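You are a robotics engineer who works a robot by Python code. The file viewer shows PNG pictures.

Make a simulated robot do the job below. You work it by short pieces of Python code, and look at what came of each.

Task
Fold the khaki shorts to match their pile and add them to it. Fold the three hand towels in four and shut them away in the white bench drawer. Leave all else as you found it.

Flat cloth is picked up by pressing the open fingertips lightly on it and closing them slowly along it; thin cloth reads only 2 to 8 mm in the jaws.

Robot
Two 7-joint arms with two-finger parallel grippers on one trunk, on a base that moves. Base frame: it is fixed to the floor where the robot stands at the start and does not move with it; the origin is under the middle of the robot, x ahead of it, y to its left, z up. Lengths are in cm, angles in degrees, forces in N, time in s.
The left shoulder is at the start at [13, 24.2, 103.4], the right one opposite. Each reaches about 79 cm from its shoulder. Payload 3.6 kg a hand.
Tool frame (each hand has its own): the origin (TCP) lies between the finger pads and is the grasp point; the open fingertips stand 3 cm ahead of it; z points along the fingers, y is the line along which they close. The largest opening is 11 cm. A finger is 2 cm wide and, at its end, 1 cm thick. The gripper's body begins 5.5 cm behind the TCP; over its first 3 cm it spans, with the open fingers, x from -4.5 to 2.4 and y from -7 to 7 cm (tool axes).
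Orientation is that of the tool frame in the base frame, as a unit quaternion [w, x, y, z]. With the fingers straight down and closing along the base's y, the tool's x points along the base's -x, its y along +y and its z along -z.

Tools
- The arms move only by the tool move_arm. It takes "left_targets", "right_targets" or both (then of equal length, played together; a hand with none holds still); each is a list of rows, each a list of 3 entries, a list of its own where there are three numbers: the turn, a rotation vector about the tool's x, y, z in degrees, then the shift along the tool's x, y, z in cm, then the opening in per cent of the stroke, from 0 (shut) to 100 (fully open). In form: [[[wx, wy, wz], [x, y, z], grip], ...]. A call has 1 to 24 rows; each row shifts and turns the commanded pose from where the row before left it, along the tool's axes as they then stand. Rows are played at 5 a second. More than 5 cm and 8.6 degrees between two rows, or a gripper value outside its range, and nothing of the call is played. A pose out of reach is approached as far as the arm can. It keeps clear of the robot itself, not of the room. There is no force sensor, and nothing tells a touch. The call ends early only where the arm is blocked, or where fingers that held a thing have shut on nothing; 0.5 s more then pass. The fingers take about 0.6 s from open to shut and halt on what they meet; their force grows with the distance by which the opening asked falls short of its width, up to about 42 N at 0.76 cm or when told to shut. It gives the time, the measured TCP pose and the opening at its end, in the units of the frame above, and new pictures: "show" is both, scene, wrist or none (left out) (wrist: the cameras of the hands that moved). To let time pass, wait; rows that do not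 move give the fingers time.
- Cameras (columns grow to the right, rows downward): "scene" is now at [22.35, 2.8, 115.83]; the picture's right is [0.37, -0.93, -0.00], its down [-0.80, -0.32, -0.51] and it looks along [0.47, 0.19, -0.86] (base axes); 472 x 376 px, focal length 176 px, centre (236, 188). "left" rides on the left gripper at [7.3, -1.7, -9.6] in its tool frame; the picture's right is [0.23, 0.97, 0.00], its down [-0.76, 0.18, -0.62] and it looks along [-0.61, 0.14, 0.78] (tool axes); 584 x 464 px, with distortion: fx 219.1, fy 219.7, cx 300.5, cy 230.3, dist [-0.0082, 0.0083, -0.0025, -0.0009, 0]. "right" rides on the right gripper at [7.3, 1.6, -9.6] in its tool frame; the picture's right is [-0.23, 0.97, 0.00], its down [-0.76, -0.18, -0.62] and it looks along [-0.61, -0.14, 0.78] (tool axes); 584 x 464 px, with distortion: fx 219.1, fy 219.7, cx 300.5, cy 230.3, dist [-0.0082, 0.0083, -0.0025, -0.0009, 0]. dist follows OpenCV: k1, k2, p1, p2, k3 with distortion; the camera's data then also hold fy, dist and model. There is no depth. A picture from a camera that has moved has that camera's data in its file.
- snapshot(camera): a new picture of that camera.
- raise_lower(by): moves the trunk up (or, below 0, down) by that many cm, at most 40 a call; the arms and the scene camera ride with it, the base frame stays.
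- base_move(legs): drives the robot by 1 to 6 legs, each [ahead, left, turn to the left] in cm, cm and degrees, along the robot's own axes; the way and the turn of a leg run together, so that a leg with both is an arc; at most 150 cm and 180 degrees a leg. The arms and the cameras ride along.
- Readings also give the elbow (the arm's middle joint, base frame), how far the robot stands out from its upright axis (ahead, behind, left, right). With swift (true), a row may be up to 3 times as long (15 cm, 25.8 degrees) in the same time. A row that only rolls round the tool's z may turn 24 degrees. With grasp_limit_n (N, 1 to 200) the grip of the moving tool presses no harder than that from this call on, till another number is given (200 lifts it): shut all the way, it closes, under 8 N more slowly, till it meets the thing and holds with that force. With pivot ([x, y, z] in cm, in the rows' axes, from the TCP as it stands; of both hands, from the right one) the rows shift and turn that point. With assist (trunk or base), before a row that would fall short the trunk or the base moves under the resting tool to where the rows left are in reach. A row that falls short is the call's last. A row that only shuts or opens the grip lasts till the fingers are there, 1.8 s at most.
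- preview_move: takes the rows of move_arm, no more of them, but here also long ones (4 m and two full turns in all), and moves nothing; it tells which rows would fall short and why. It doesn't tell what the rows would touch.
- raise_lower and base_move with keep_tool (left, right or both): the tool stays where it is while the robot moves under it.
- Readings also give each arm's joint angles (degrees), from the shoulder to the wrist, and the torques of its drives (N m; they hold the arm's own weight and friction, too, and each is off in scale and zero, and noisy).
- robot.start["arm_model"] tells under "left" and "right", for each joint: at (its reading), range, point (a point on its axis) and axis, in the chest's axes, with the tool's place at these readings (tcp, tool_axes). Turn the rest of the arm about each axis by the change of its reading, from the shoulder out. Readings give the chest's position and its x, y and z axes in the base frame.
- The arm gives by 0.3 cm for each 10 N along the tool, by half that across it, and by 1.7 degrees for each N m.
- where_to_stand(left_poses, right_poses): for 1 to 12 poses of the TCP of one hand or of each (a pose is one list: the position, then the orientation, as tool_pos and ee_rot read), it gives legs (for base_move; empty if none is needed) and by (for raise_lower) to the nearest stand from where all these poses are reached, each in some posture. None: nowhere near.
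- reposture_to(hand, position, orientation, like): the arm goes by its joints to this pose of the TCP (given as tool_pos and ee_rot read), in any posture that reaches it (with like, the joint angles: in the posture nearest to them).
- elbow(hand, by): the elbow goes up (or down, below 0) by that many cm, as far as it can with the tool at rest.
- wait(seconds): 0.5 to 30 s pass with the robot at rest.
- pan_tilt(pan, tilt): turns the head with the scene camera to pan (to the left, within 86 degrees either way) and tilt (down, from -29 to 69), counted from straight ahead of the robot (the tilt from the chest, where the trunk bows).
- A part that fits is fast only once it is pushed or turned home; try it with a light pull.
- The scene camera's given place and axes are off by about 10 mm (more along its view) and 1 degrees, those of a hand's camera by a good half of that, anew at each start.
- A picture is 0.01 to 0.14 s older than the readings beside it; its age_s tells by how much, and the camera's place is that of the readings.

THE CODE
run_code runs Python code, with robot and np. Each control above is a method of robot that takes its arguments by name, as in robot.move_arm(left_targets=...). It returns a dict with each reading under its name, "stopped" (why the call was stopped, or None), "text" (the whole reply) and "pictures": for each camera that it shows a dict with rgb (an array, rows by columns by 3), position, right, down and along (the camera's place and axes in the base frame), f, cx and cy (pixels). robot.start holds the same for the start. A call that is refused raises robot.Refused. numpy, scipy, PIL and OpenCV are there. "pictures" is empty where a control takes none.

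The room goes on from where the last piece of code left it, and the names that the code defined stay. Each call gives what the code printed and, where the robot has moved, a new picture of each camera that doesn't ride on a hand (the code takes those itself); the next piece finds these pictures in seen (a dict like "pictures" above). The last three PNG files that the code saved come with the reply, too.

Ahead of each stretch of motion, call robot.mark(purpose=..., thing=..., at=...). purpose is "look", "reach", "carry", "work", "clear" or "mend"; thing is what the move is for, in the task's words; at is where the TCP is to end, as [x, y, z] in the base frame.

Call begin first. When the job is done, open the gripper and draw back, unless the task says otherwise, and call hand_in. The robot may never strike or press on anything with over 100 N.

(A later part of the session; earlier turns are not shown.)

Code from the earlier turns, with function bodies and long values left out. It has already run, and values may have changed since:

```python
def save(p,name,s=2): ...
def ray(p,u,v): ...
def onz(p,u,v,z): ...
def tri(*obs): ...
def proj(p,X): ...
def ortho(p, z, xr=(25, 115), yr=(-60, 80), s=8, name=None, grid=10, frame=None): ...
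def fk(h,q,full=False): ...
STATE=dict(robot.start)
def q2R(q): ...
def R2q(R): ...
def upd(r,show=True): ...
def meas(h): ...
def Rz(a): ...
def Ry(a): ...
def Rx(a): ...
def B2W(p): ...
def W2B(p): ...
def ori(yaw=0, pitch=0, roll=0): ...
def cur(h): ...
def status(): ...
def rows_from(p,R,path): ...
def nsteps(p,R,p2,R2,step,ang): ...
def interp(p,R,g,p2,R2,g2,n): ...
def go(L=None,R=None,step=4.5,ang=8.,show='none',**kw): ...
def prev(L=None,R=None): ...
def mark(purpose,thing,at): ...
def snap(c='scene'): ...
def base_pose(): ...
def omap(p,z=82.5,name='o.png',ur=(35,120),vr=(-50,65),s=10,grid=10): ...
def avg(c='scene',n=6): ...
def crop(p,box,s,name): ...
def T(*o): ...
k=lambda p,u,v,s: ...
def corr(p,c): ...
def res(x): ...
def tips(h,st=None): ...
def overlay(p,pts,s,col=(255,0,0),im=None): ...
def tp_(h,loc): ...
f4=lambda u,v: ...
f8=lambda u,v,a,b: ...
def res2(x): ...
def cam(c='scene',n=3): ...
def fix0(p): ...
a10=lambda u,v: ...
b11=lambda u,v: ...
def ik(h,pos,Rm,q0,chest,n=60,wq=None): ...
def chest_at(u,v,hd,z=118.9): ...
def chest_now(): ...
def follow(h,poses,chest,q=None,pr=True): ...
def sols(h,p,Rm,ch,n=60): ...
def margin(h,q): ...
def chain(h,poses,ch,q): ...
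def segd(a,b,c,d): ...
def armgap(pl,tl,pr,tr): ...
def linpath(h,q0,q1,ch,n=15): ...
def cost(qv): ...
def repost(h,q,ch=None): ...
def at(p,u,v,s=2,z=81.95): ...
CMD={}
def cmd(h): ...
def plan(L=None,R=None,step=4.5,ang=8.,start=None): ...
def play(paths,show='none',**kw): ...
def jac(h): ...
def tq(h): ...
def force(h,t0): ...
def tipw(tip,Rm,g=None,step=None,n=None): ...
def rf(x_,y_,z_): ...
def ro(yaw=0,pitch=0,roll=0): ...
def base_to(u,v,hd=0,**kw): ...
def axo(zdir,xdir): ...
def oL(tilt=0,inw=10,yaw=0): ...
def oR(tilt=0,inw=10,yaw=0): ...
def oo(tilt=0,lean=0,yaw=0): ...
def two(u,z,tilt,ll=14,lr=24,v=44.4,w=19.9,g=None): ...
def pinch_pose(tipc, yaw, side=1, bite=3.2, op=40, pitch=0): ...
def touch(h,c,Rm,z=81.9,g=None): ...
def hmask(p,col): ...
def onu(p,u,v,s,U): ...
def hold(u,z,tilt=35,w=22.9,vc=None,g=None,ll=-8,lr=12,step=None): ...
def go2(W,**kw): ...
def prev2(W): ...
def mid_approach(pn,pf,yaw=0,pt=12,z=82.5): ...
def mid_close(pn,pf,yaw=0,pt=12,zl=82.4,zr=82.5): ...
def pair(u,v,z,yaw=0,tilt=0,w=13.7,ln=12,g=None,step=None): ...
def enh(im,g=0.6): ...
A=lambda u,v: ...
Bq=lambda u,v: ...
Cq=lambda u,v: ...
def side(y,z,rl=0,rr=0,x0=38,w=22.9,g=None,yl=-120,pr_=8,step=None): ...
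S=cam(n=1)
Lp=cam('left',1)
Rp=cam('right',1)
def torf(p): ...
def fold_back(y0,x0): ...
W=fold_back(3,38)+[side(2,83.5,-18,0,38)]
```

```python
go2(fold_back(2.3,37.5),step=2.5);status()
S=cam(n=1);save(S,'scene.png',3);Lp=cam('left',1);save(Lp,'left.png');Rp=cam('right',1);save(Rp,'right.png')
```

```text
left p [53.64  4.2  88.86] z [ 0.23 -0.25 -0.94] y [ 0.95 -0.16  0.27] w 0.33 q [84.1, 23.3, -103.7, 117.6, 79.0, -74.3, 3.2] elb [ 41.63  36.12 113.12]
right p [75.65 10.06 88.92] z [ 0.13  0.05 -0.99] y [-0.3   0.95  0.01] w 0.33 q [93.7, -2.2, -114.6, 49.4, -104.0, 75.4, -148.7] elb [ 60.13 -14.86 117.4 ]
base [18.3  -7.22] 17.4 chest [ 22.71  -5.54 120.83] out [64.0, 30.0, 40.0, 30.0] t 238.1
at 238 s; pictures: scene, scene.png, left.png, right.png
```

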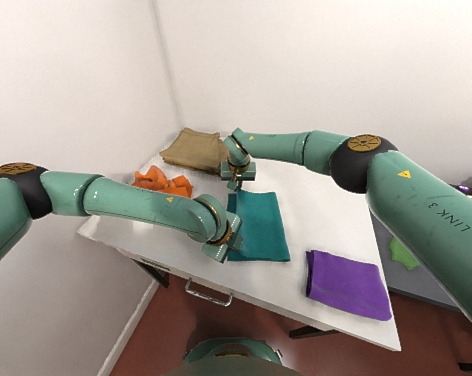

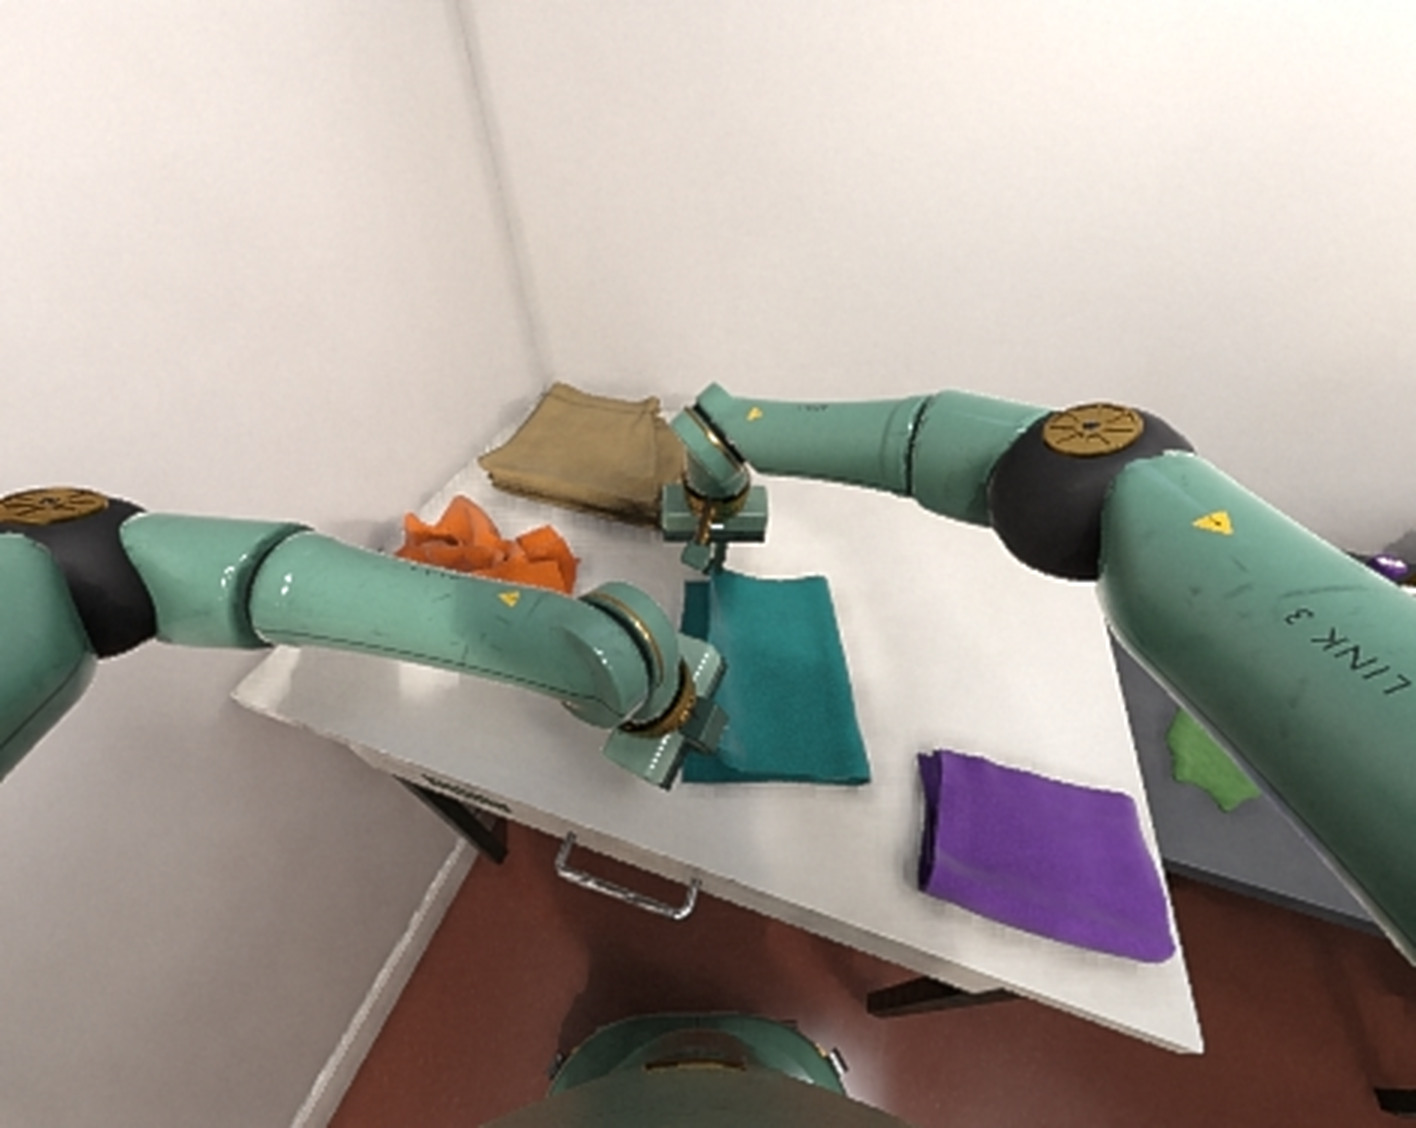

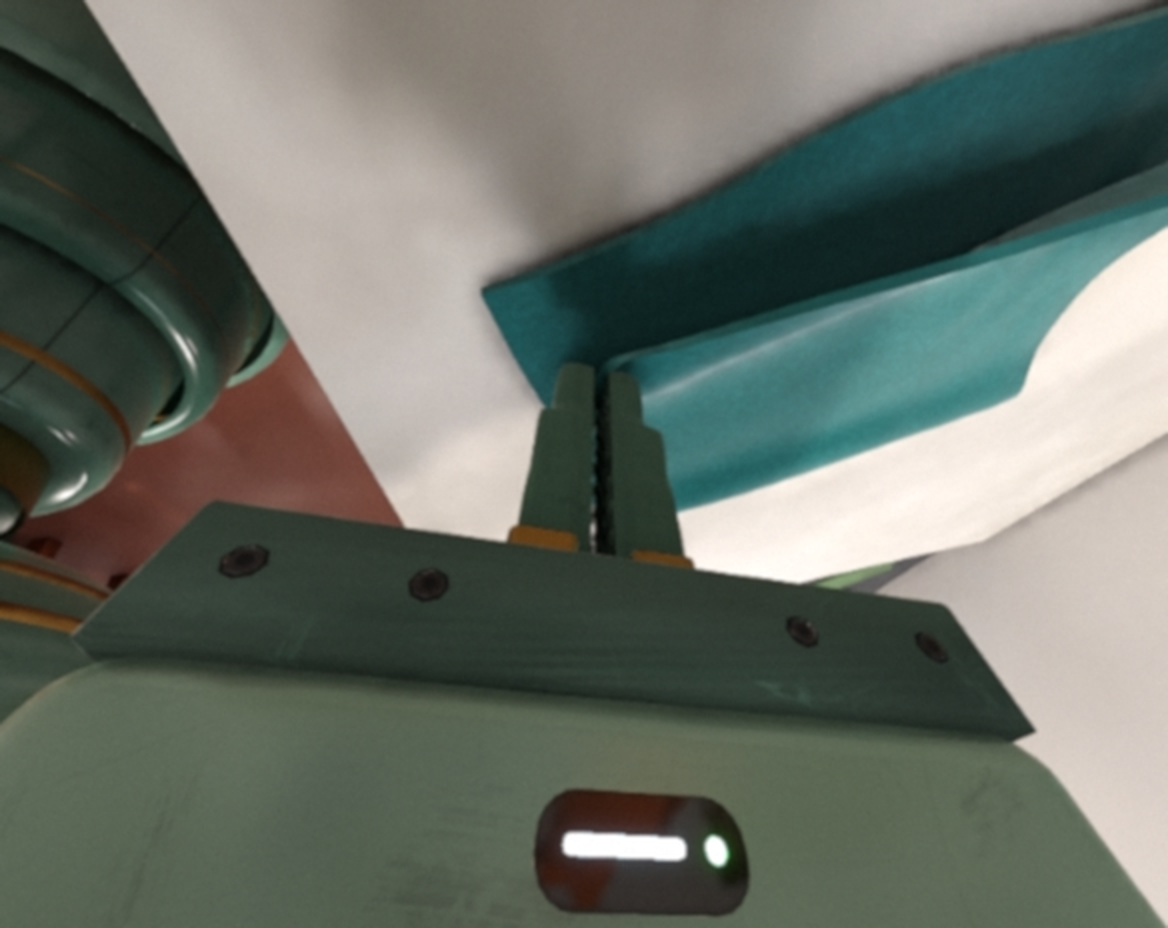

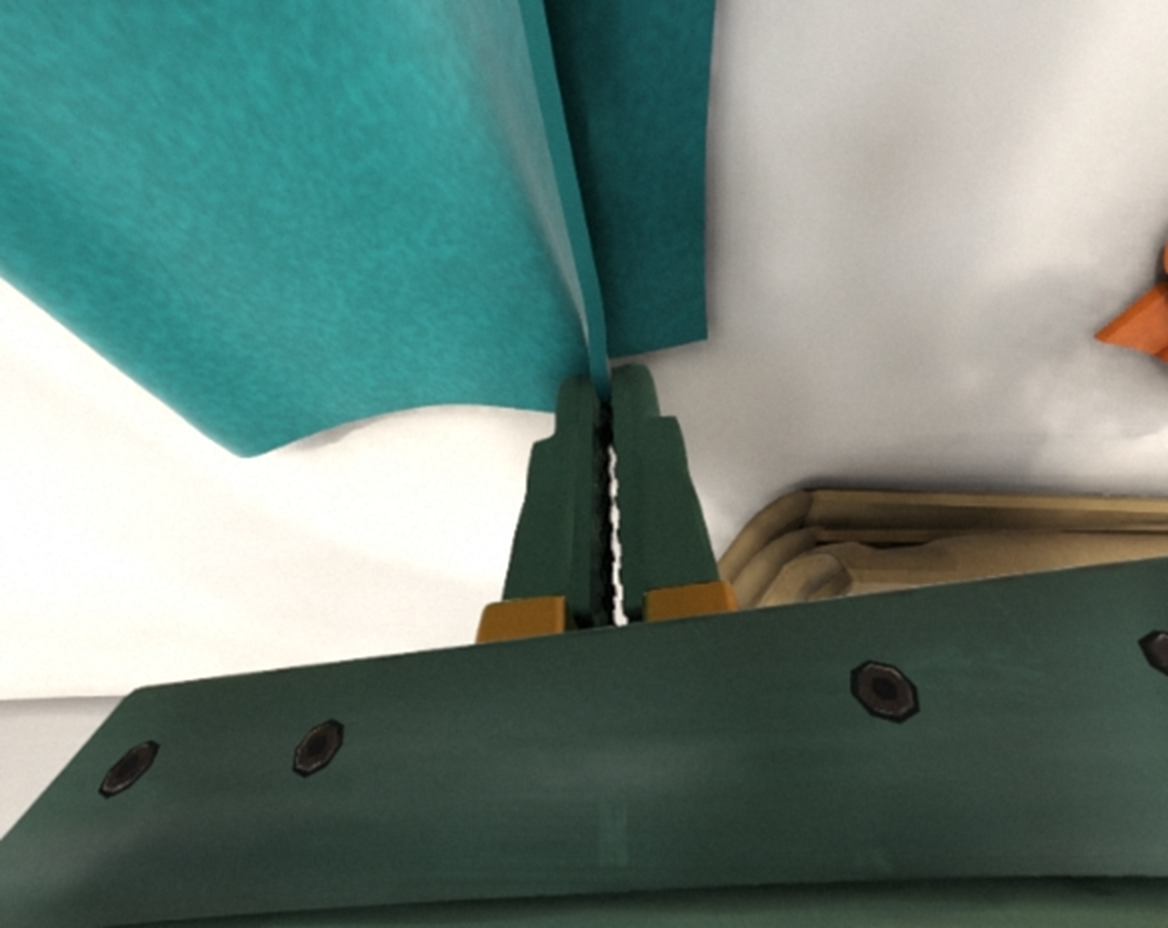

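```python
a=torf(at(Lp,481,291,z=82.2));b=torf(at(Rp,708,339,z=82.2));print(a,b,torf(at(Rp,245,457,z=82.8)),torf(at(S,871,783,3,82.8)))
for rr in(-15,-8,0):
    Lw=[side(a[1]-0.9,83.5,-25,0,37.4)[0]];Rw=[side(b[1]-1.3,83.5,0,rr,37.4,pr_=14)[1]]
    if 'every row' in prev(Lw,Rw)['text']: break
go(Lw+[(None,None,22,None,3)],Rw+[(None,None,22,None,3)],step=1.5)
mark('clear','teal hand towel',rf(37,4,92))
go([side(a[1]+2,89,-18,0,36.5,g=40)[0]],[side(b[1]+1.5,89,0,0,37.4,pr_=14,g=40)[1]],step=3)
S=cam(n=1);save(S,'scene.png',3);Lp=cam('left',1);save(Lp,'left.png');Rp=cam('right',1);save(Rp,'right.png')
```

```text
[35.03  1.66 82.2 ] [61.47  2.86 82.2 ] [ 62.13 -15.97  82.8 ] [ 35.22 -16.67  82.8 ]
every row is in reach
at 251 s; pictures: scene, scene.png, left.png, right.png
```

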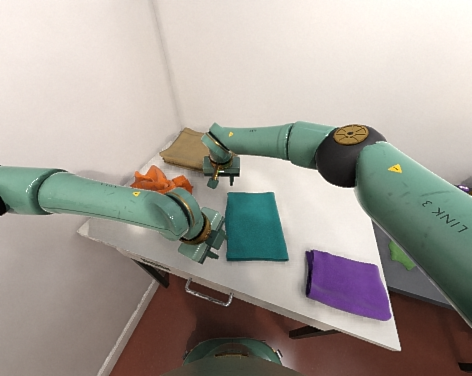

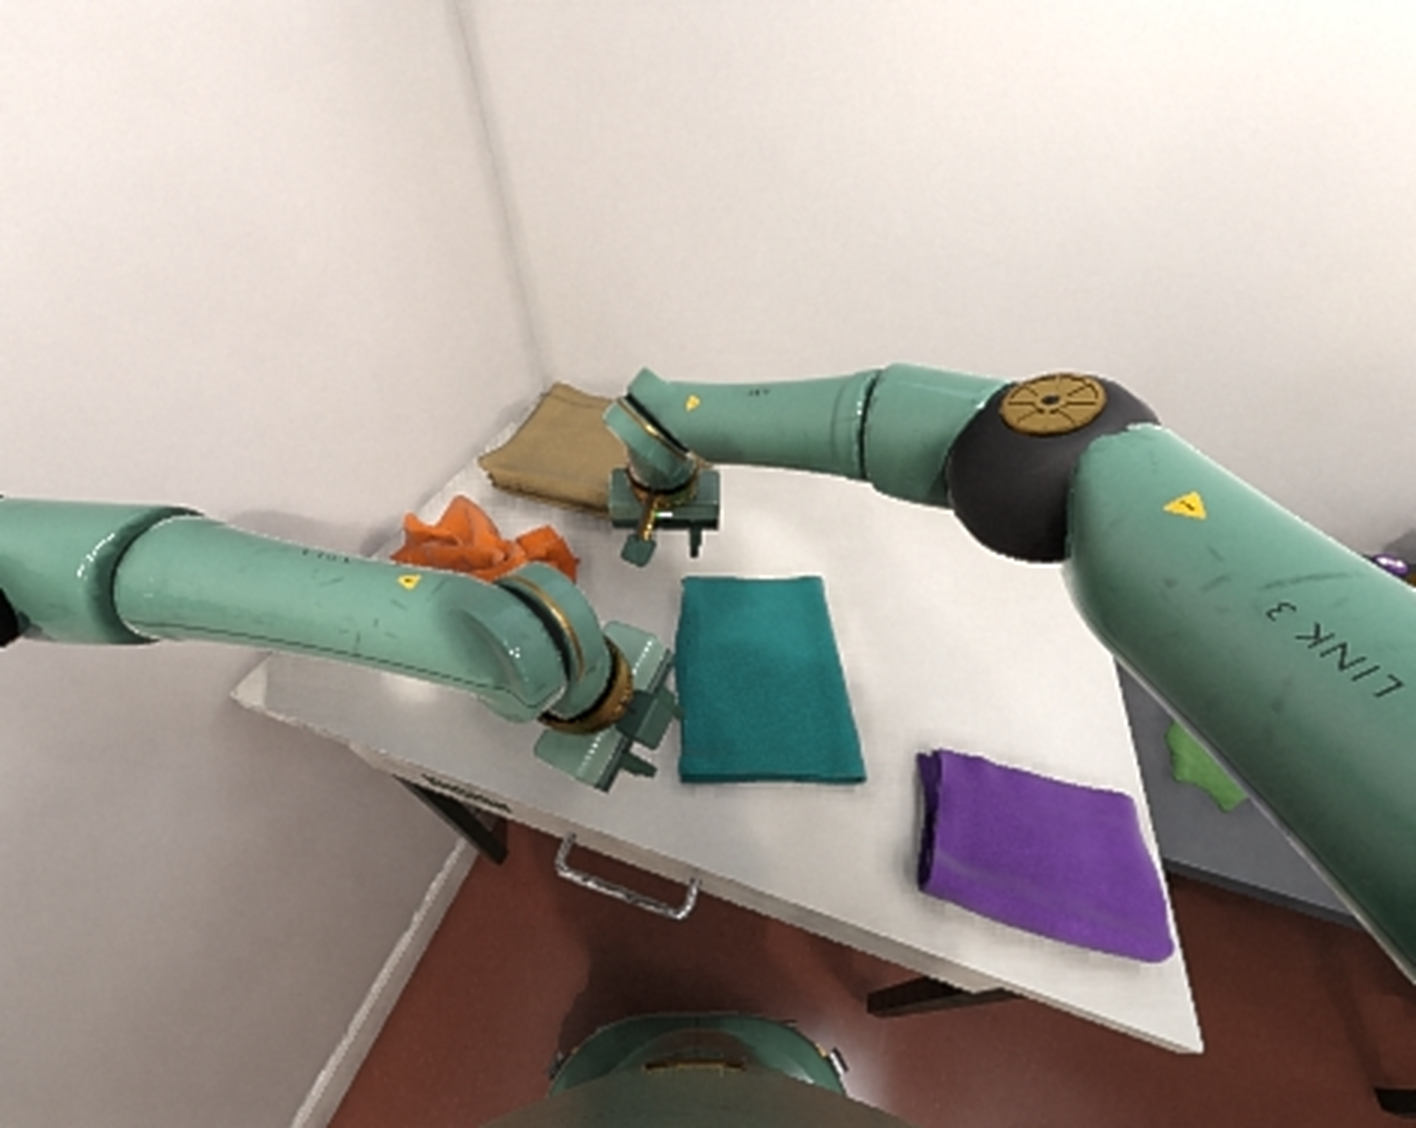

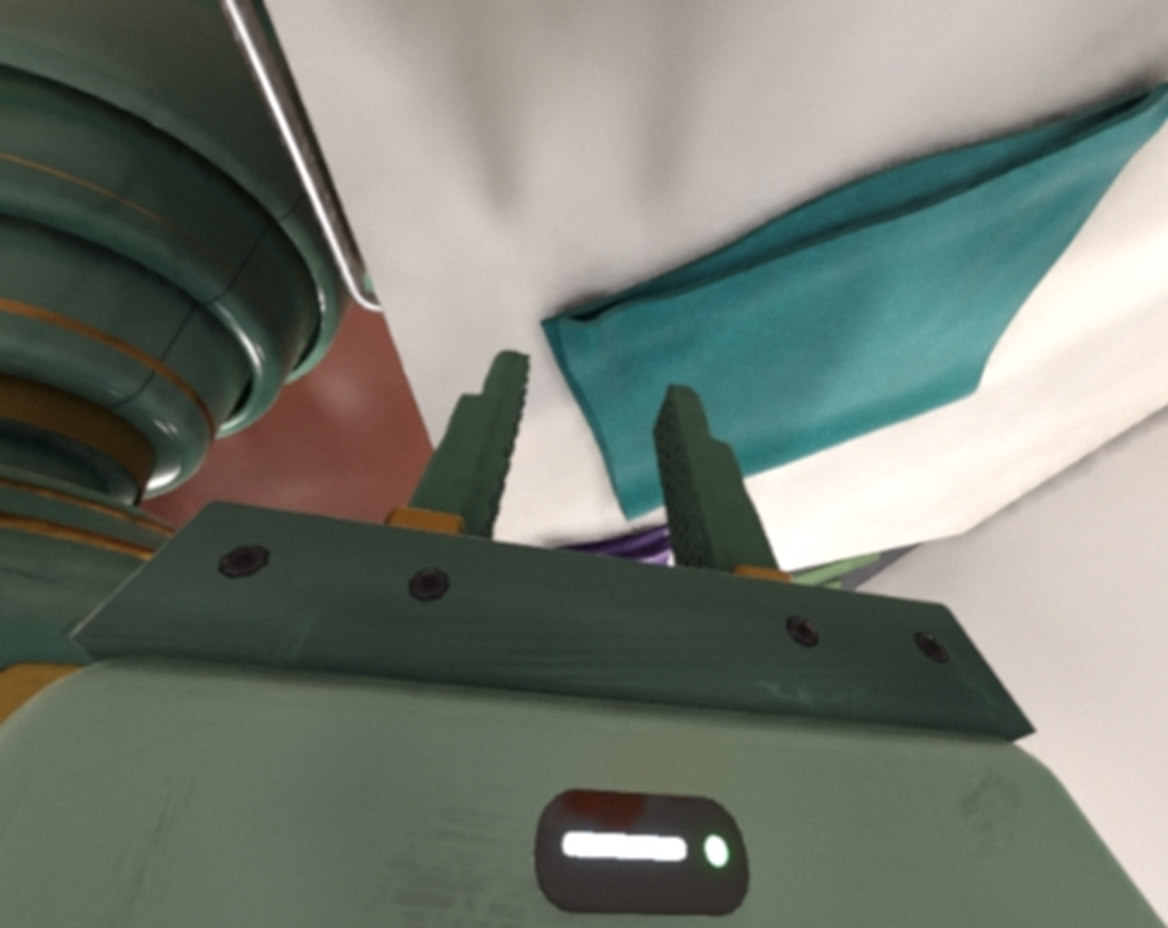

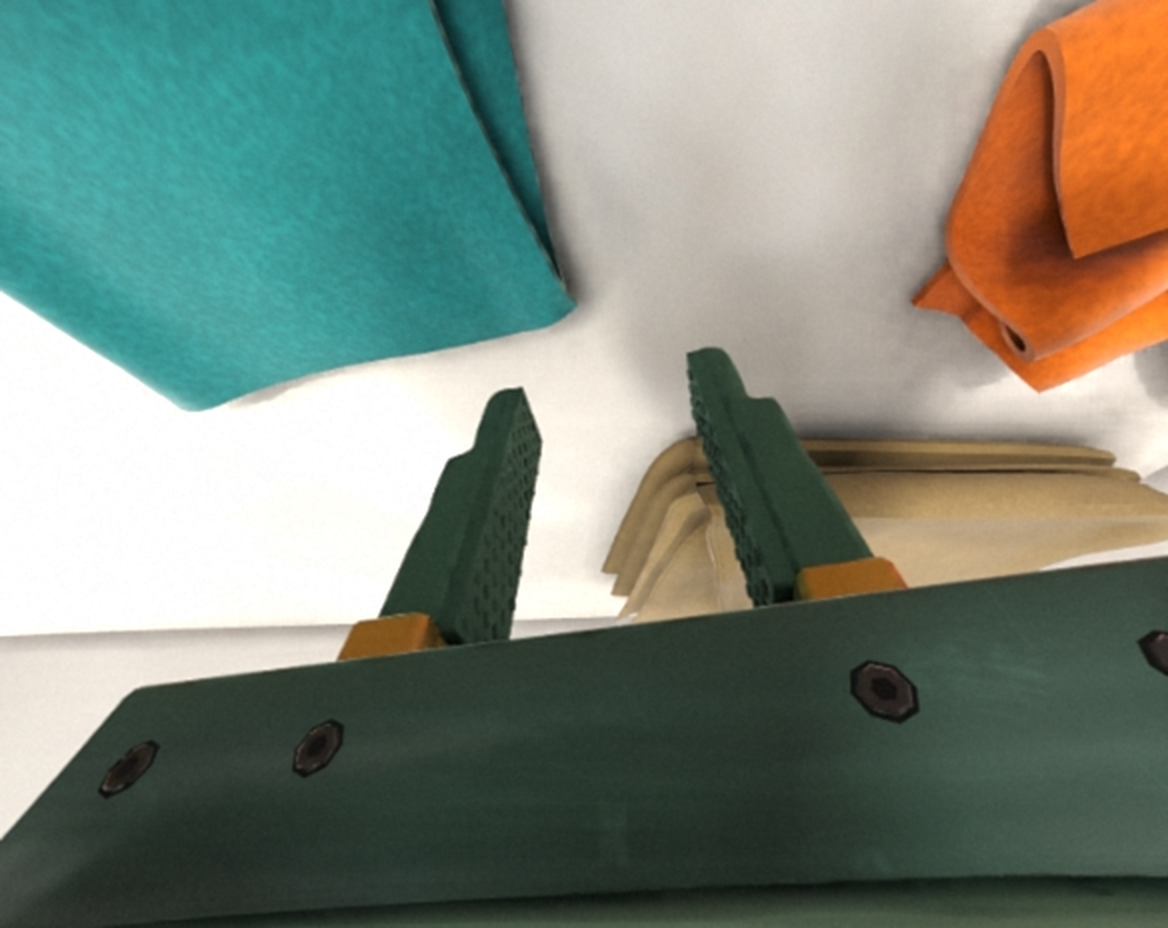

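```python
cs=[torf(at(Lp,541,321,z=82.2)),torf(at(Lp,627,519,z=82.7)),torf(at(Rp,577,306,z=82.7)),torf(at(Rp,192,411,z=82.8))];print(np.array(cs))
print('top edge mid',torf(at(Lp,860,230,z=82.9)),torf(at(Rp,432,2,z=82.9)),'fold mid',torf(at(S,841,665,3,82.8)))
xl=(cs[0][0]+cs[2][0])/2;xr=(cs[1][0]+cs[3][0])/2;print(xl,xr)
hd=base_pose()[1]
pl=rf(xl,-0.5,0);pr_=rf(xr,-13.9,0)
def side_approach(pl,pr_,yaw,z=82.45,ln=12,op=50):
    Ol,Or=oo(0,-ln,yaw),oo(0,ln,yaw)
    Lw=[tipw(pl+Rz(yaw)@[-2,2,88],Ol,op),tipw(pl+[0,0,84.3],Ol,op)]
    Rw=[tipw(pr_+Rz(yaw)@[4,-2,89],oo(0,ln,yaw+25),op),tipw(pr_+[0,0,84.3],Or,op)]
    if 'every row' not in prev(Lw,Rw)['text']: return
    r=go(Lw,Rw)
    if r.get('bad'): return
    t0={h:tq(h) for h in('left','right')}
    go([tipw(pl+[0,0,z],Ol)],[tipw(pr_+[0,0,z],Or)],step=1)
    for h in t0: print(h,CMD[h][0],cur(h)[0],force(h,t0[h]))
    return t0
mark('reach','teal hand towel',pl+[0,0,85.5])
T0=side_approach(pl,pr_,hd)
Lp=cam('left',1);save(Lp,'left.png');Rp=cam('right',1);save(Rp,'right.png');status()
```

```text
[[ 35.07   2.07  82.2 ]
 [ 35.13 -17.77  82.7 ]
 [ 61.2    3.41  82.7 ]
 [ 62.06 -15.12  82.8 ]]
top edge mid [49.07  1.56 82.9 ] [52.53  2.17 82.9 ] fold mid [ 48.55 -15.9   82.8 ]
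48.13513821831779 48.596371172089505
every row is in reach
left [64.19  7.28 85.38] [64.25  7.25 85.6 ] [-0.6  -0.7   7.14]
right [69.01 -6.56 85.38] [68.93 -6.47 85.58] [1.7  3.46 2.93]
left p [64.25  7.25 85.6 ] z [ 0.07 -0.2  -0.98] y [0.96 0.3  0.  ] w 5.43 q [82.9, 13.5, -100.5, 81.5, 102.8, -74.2, -0.4] elb [ 44.26  31.45 112.49]
right p [68.93 -6.47 85.58] z [-0.06  0.2  -0.98] y [0.95 0.3  0.01] w 5.26 q [86.8, 37.0, -105.8, 93.9, -112.5, 68.2, -51.3] elb [ 61.7  -35.74 115.1 ]
base [18.3  -7.22] 17.4 chest [ 22.59  -5.58 120.98] out [54.0, 30.0, 36.0, 48.0] t 254.9
at 255 s; pictures: scene, left.png, right.png
```

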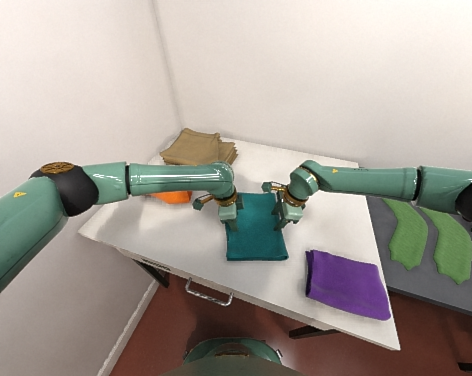

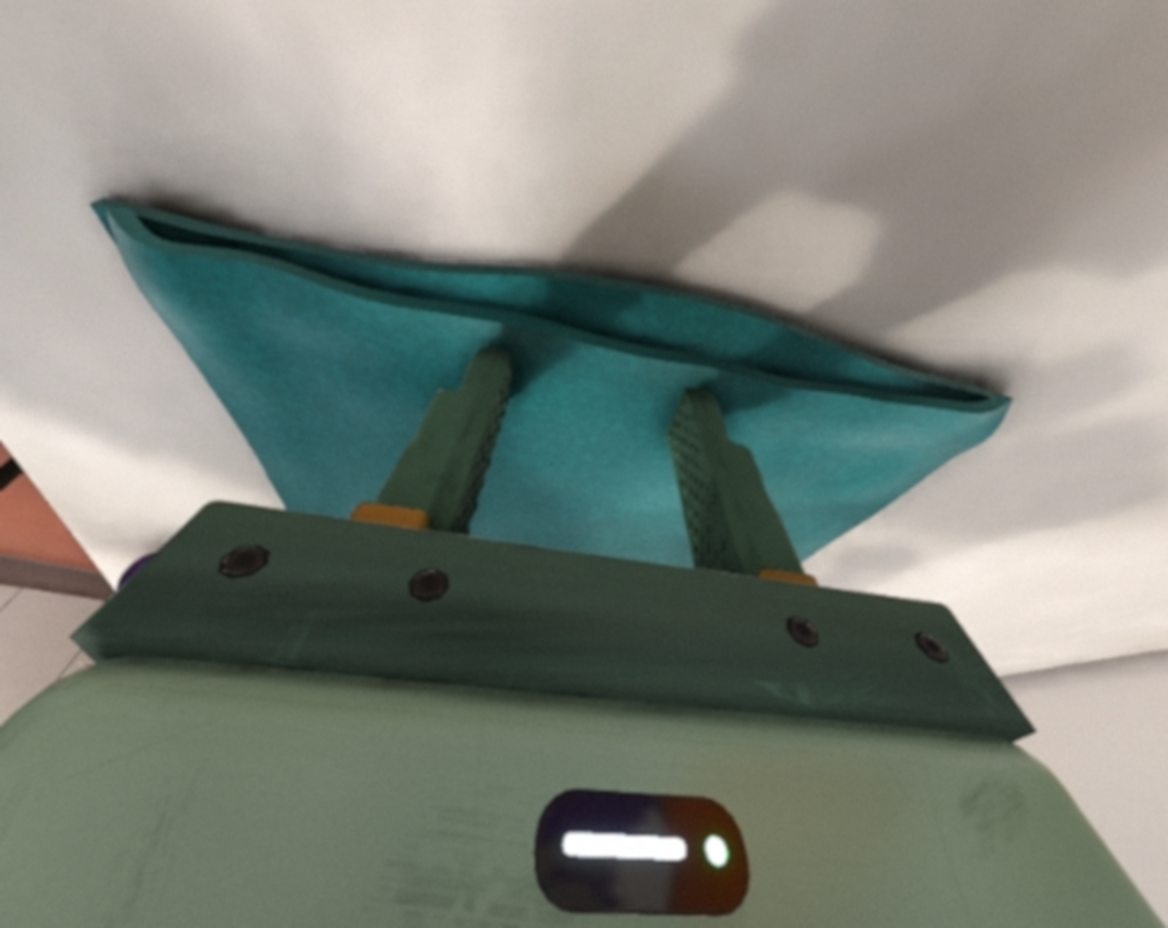

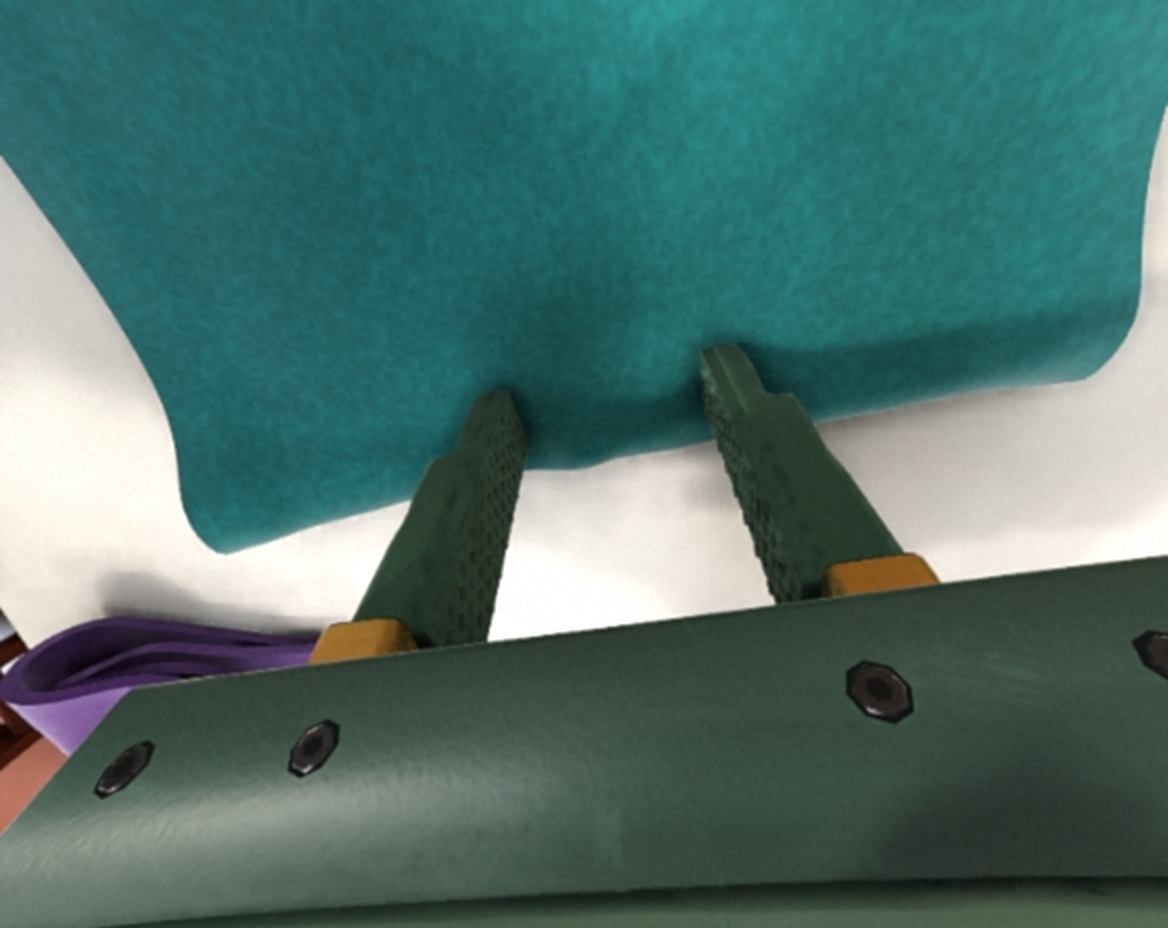

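```python
def side_close(pl,pr_,yaw,zl,zr,ln=12):
    Ol,Or=oo(0,-ln,yaw),oo(0,ln,yaw)
    go([tipw(pl+[0,0,zl],Ol,0,None,8),(None,None,0,None,2)],[tipw(pr_+[0,0,zr],Or,0,None,8),(None,None,0,None,2)])
    print(STATE['left_gripper_width'],STATE['right_gripper_width'])
    return min(STATE['left_gripper_width'],STATE['right_gripper_width'])>0.5
mark('work','teal hand towel',pl+[0,0,100])
if side_close(pl,pr_,hd,82.42,82.35):
    w=np.linalg.norm(pl-pr_);c=(pl+pr_)/2;c2=rf(60,-7,0)
    go2([pair(c[0],c[1],94,hd,0,w),pair(c2[0],c2[1],97.5,hd,18,w)],step=2.5)
    print(STATE['left_gripper_width'],STATE['right_gripper_width'])
    mark('carry','teal hand towel',(66,-21,87))
    r=base_to(19,-20.5,0);status()
    Lp=cam('left',1);save(Lp,'left.png');S=cam(n=1);save(S,'scene.png',3)
    W=[pair(82.5,-27.5,95.3,0,20,w),pair(78,-27.5,91.8,0,22,w),pair(72.5,-27.5,87.3,0,24,w),pair(67.8,-27.5,84.2,0,26,w)]
    prev2(W)
```

```text
0.88 0.9
0.77 0.86
left p [ 78.19 -20.23 100.27] z [ 0.31 -0.21 -0.93] y [0.95 0.   0.31] w 0.75 q [96.8, 12.4, -94.2, 75.7, 101.7, -78.9, -3.8] elb [ 56.56   7.94 120.11]
right p [ 78.18 -34.81 100.24] z [ 0.3   0.21 -0.93] y [0.95 0.   0.31] w 0.86 q [101.0, 35.4, -100.2, 89.0, -114.9, 72.6, -56.0] elb [ 53.13 -60.02 121.81]
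base [ 19.11 -20.68] 0.6 chest [ 23.77 -20.37 120.85] out [63.0, 31.0, 35.0, 47.0] t 267.8
every row is in reach
at 269 s; pictures: scene, left.png, scene.png
```

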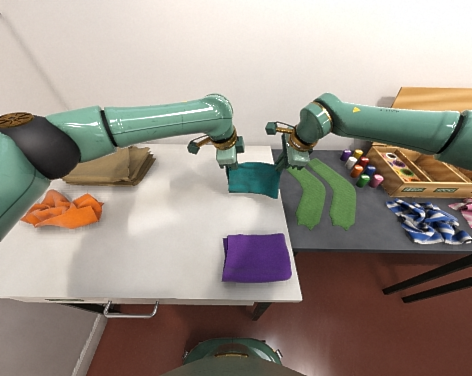

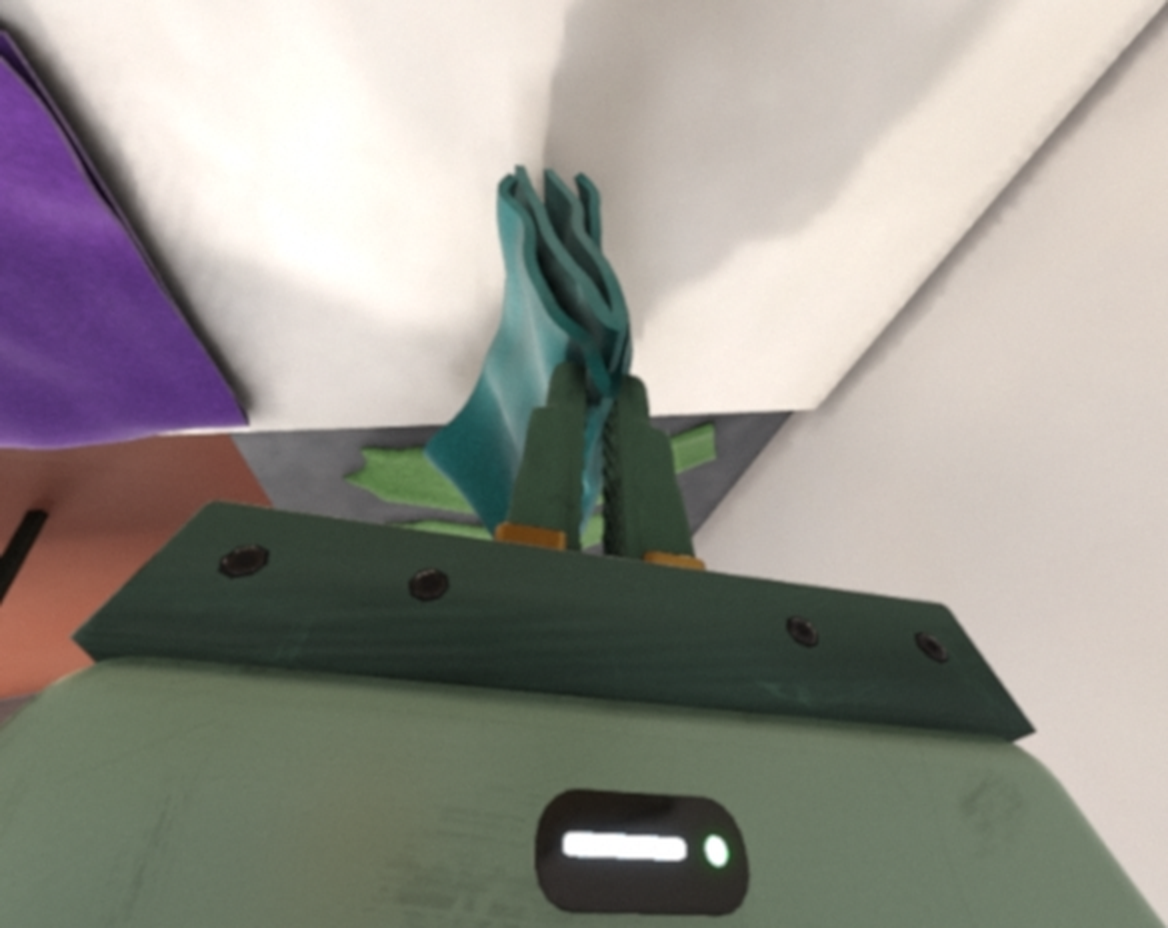

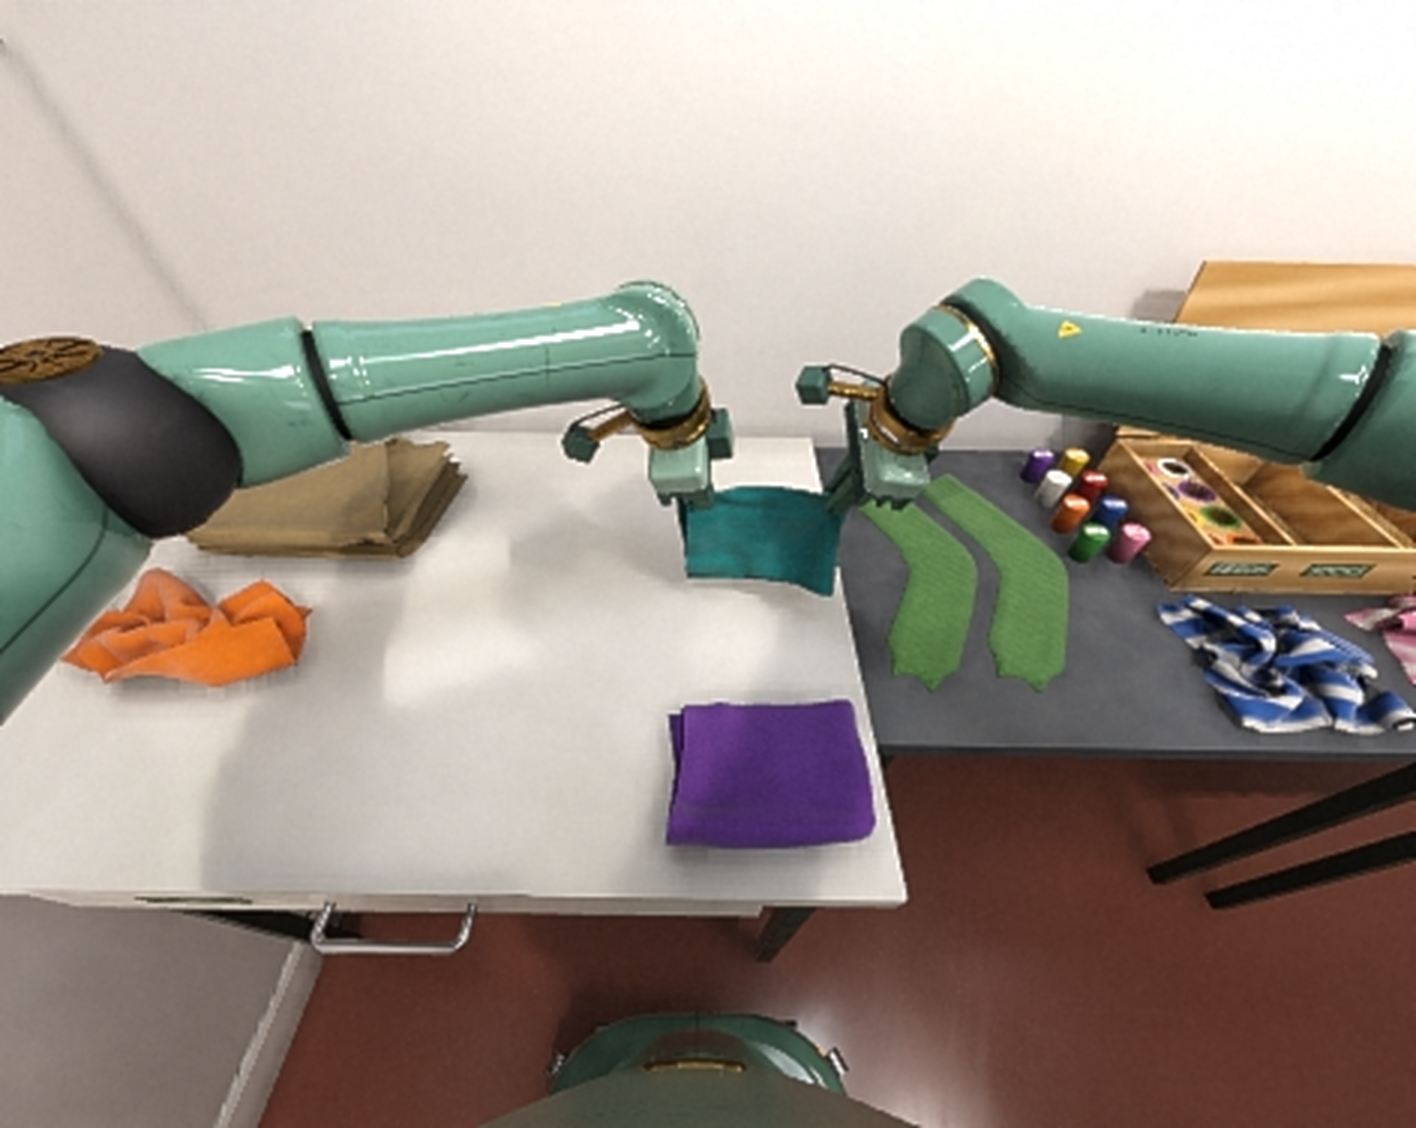

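```python
W=[pair(84,-27.5,95.3,0,20,w),pair(78,-27.5,91.8,0,22,w),pair(72.3,-27.5,87.3,0,24,w),pair(67.5,-27.5,84.2,0,26,w)]
go2(W,step=2.5)
S=cam(n=1);save(S,'scene.png',3);Lp=cam('left',1);save(Lp,'left.png');Rp=cam('right',1);save(Rp,'right.png')
```

```text
at 274 s; pictures: scene, scene.png, left.png, right.png
```

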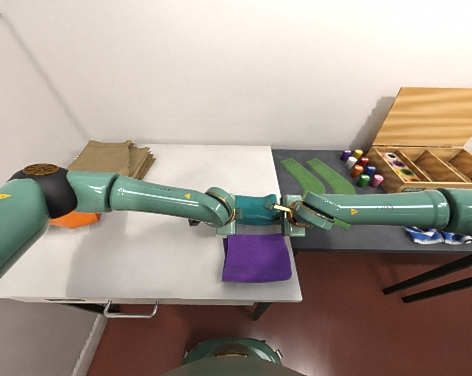

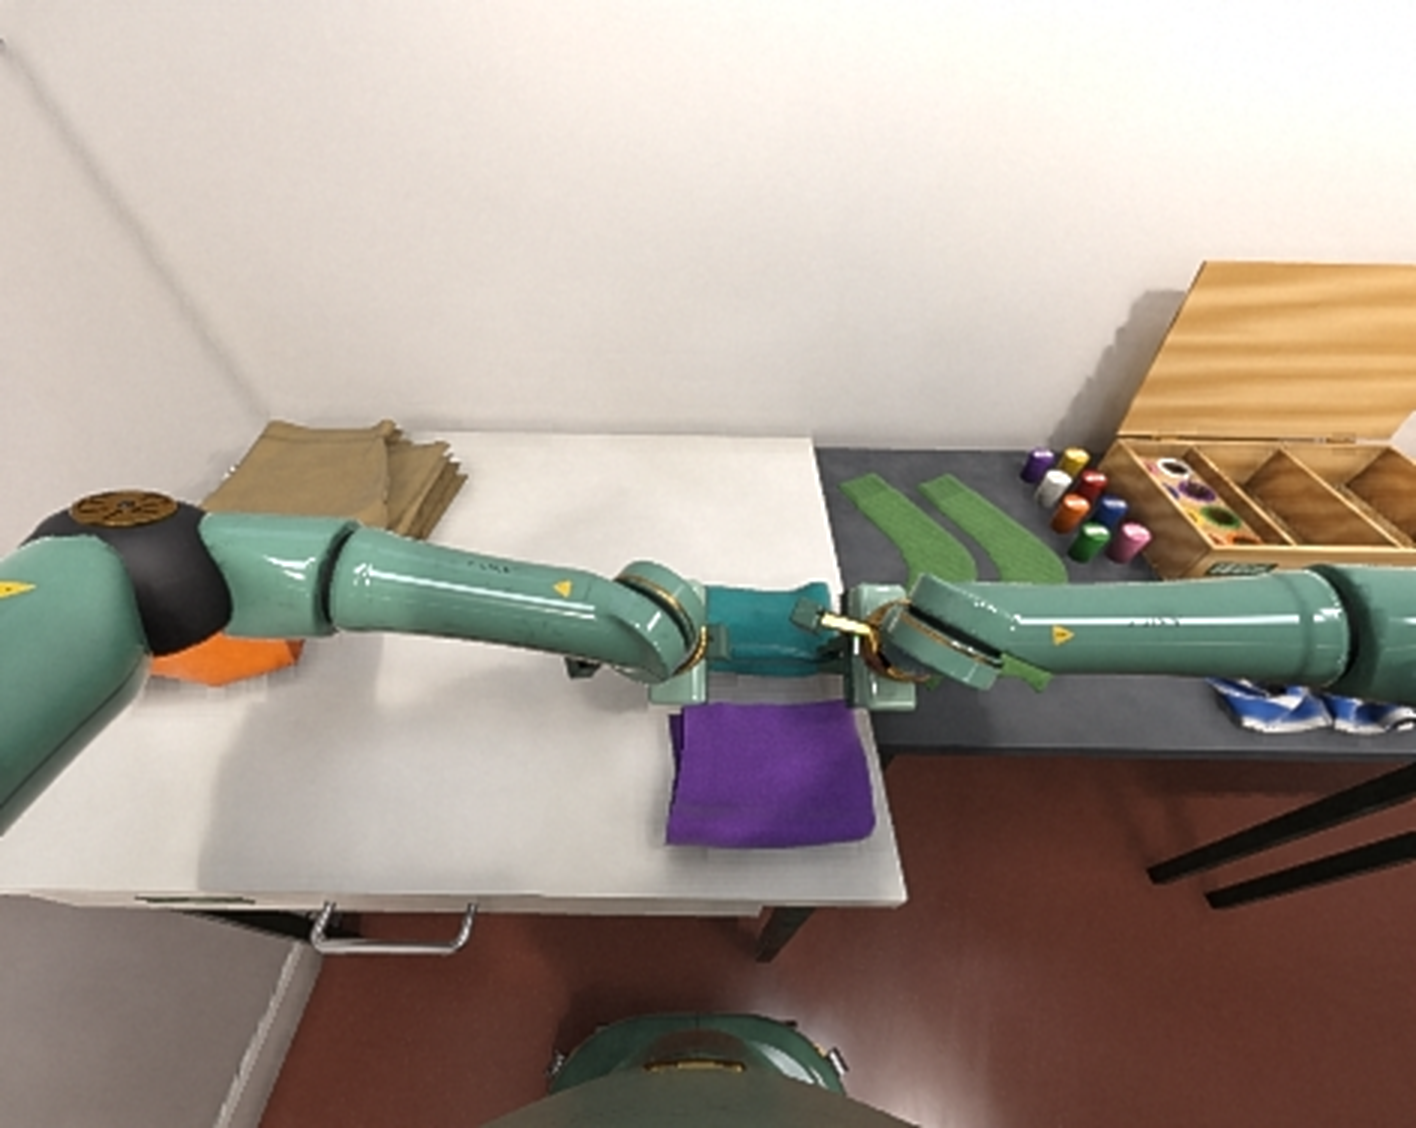

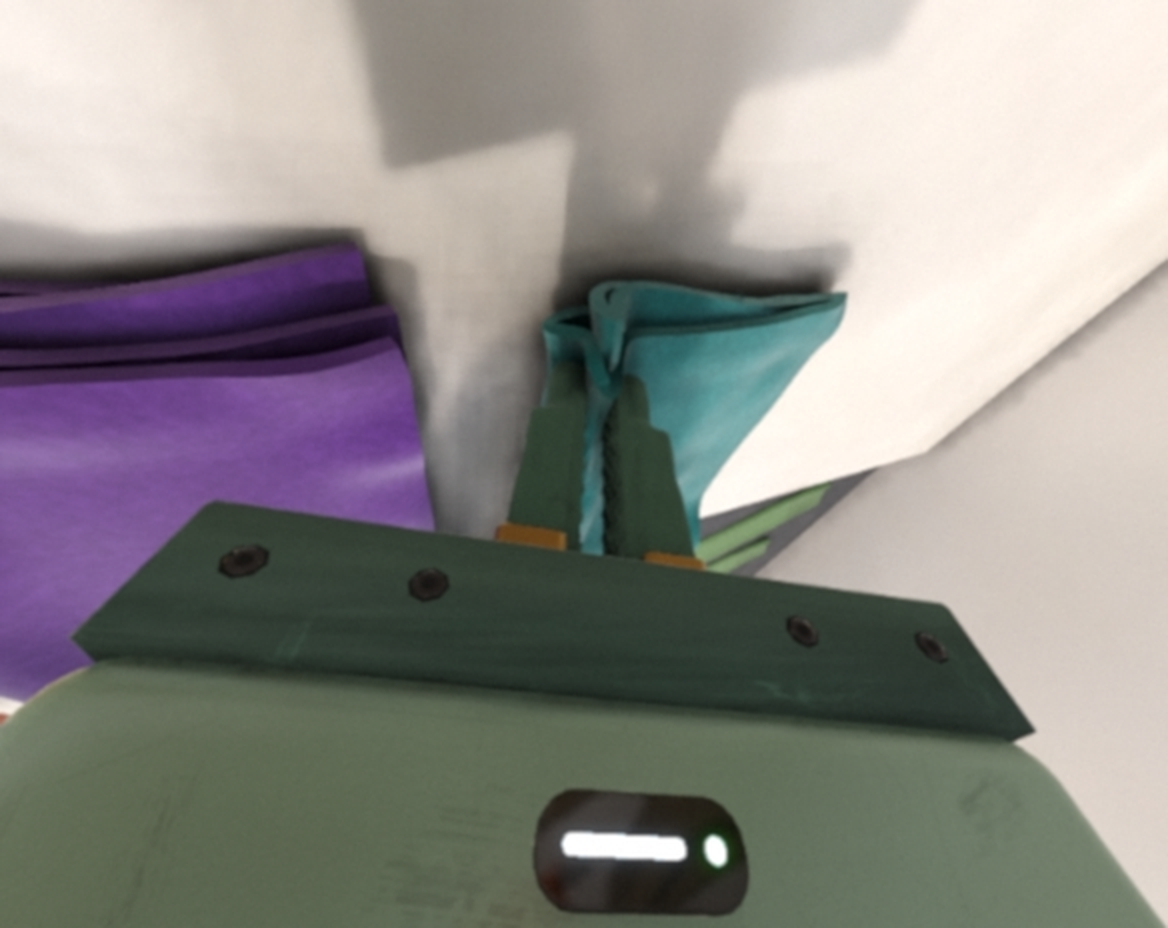

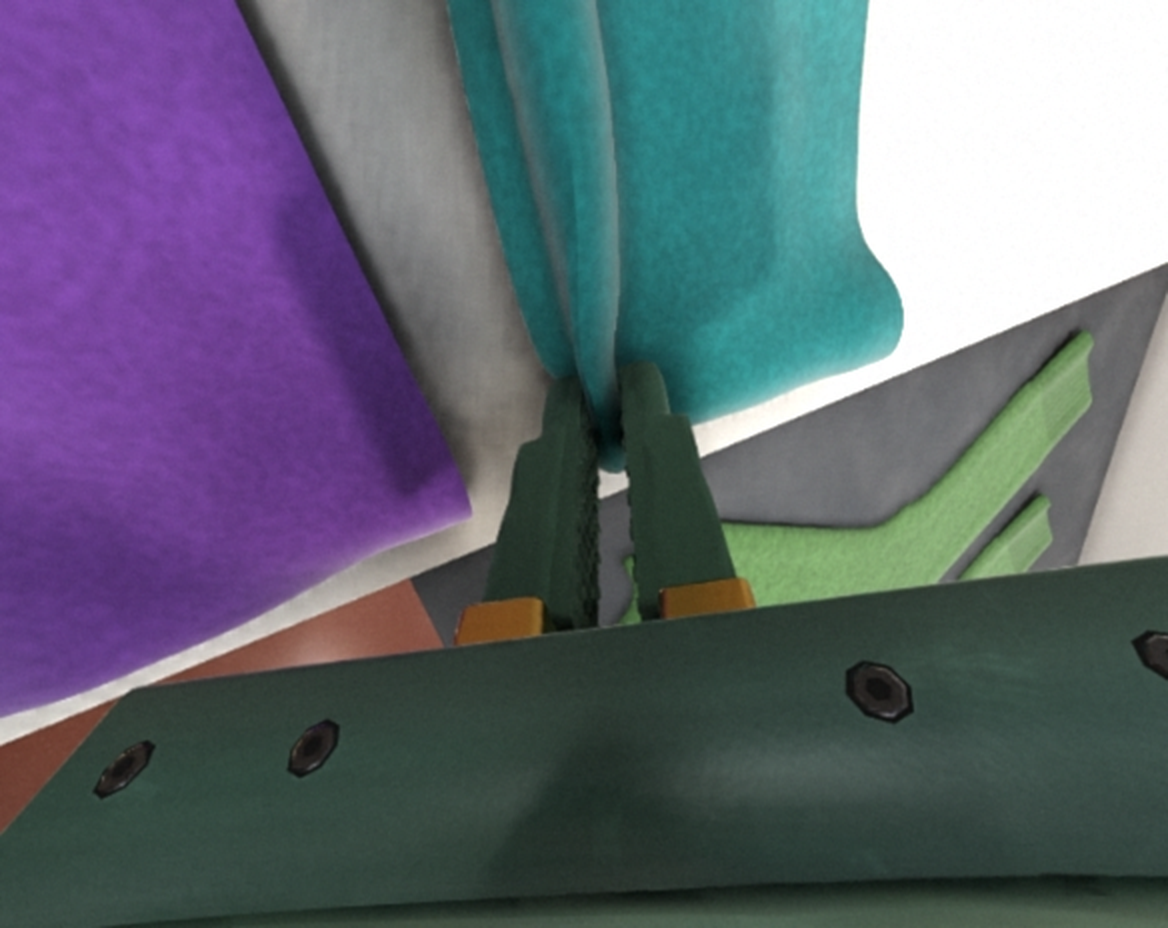

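```python
status()
p=cam('scene','s0') if False else None
```

```text
left p [ 66.19 -20.16  86.87] z [ 0.43 -0.2  -0.88] y [0.9  0.   0.43] w 0.75 q [83.3, 18.3, -105.8, 103.3, 64.4, -74.9, 27.9] elb [ 54.81  11.13 112.41]
right p [ 66.18 -34.77  86.92] z [ 0.43  0.21 -0.88] y [ 0.9  -0.    0.44] w 0.88 q [83.6, 44.7, -107.1, 116.0, -155.9, 64.7, -21.0] elb [ 49.33 -64.28 114.1 ]
base [ 19.1  -20.68] 0.6 chest [ 23.74 -20.42 120.84] out [50.0, 31.0, 37.0, 51.0] t 273.5
at 274 s; pictures: none, as the robot has not moved
```

```python
ps=cam('scene');pl_=cam('left');pr_=cam('right')
save(ps,'s.png',3);save(pl_,'l.png',2);save(pr_,'r.png',2)
```

```text
at 274 s; pictures: s.png, l.png, r.png
```

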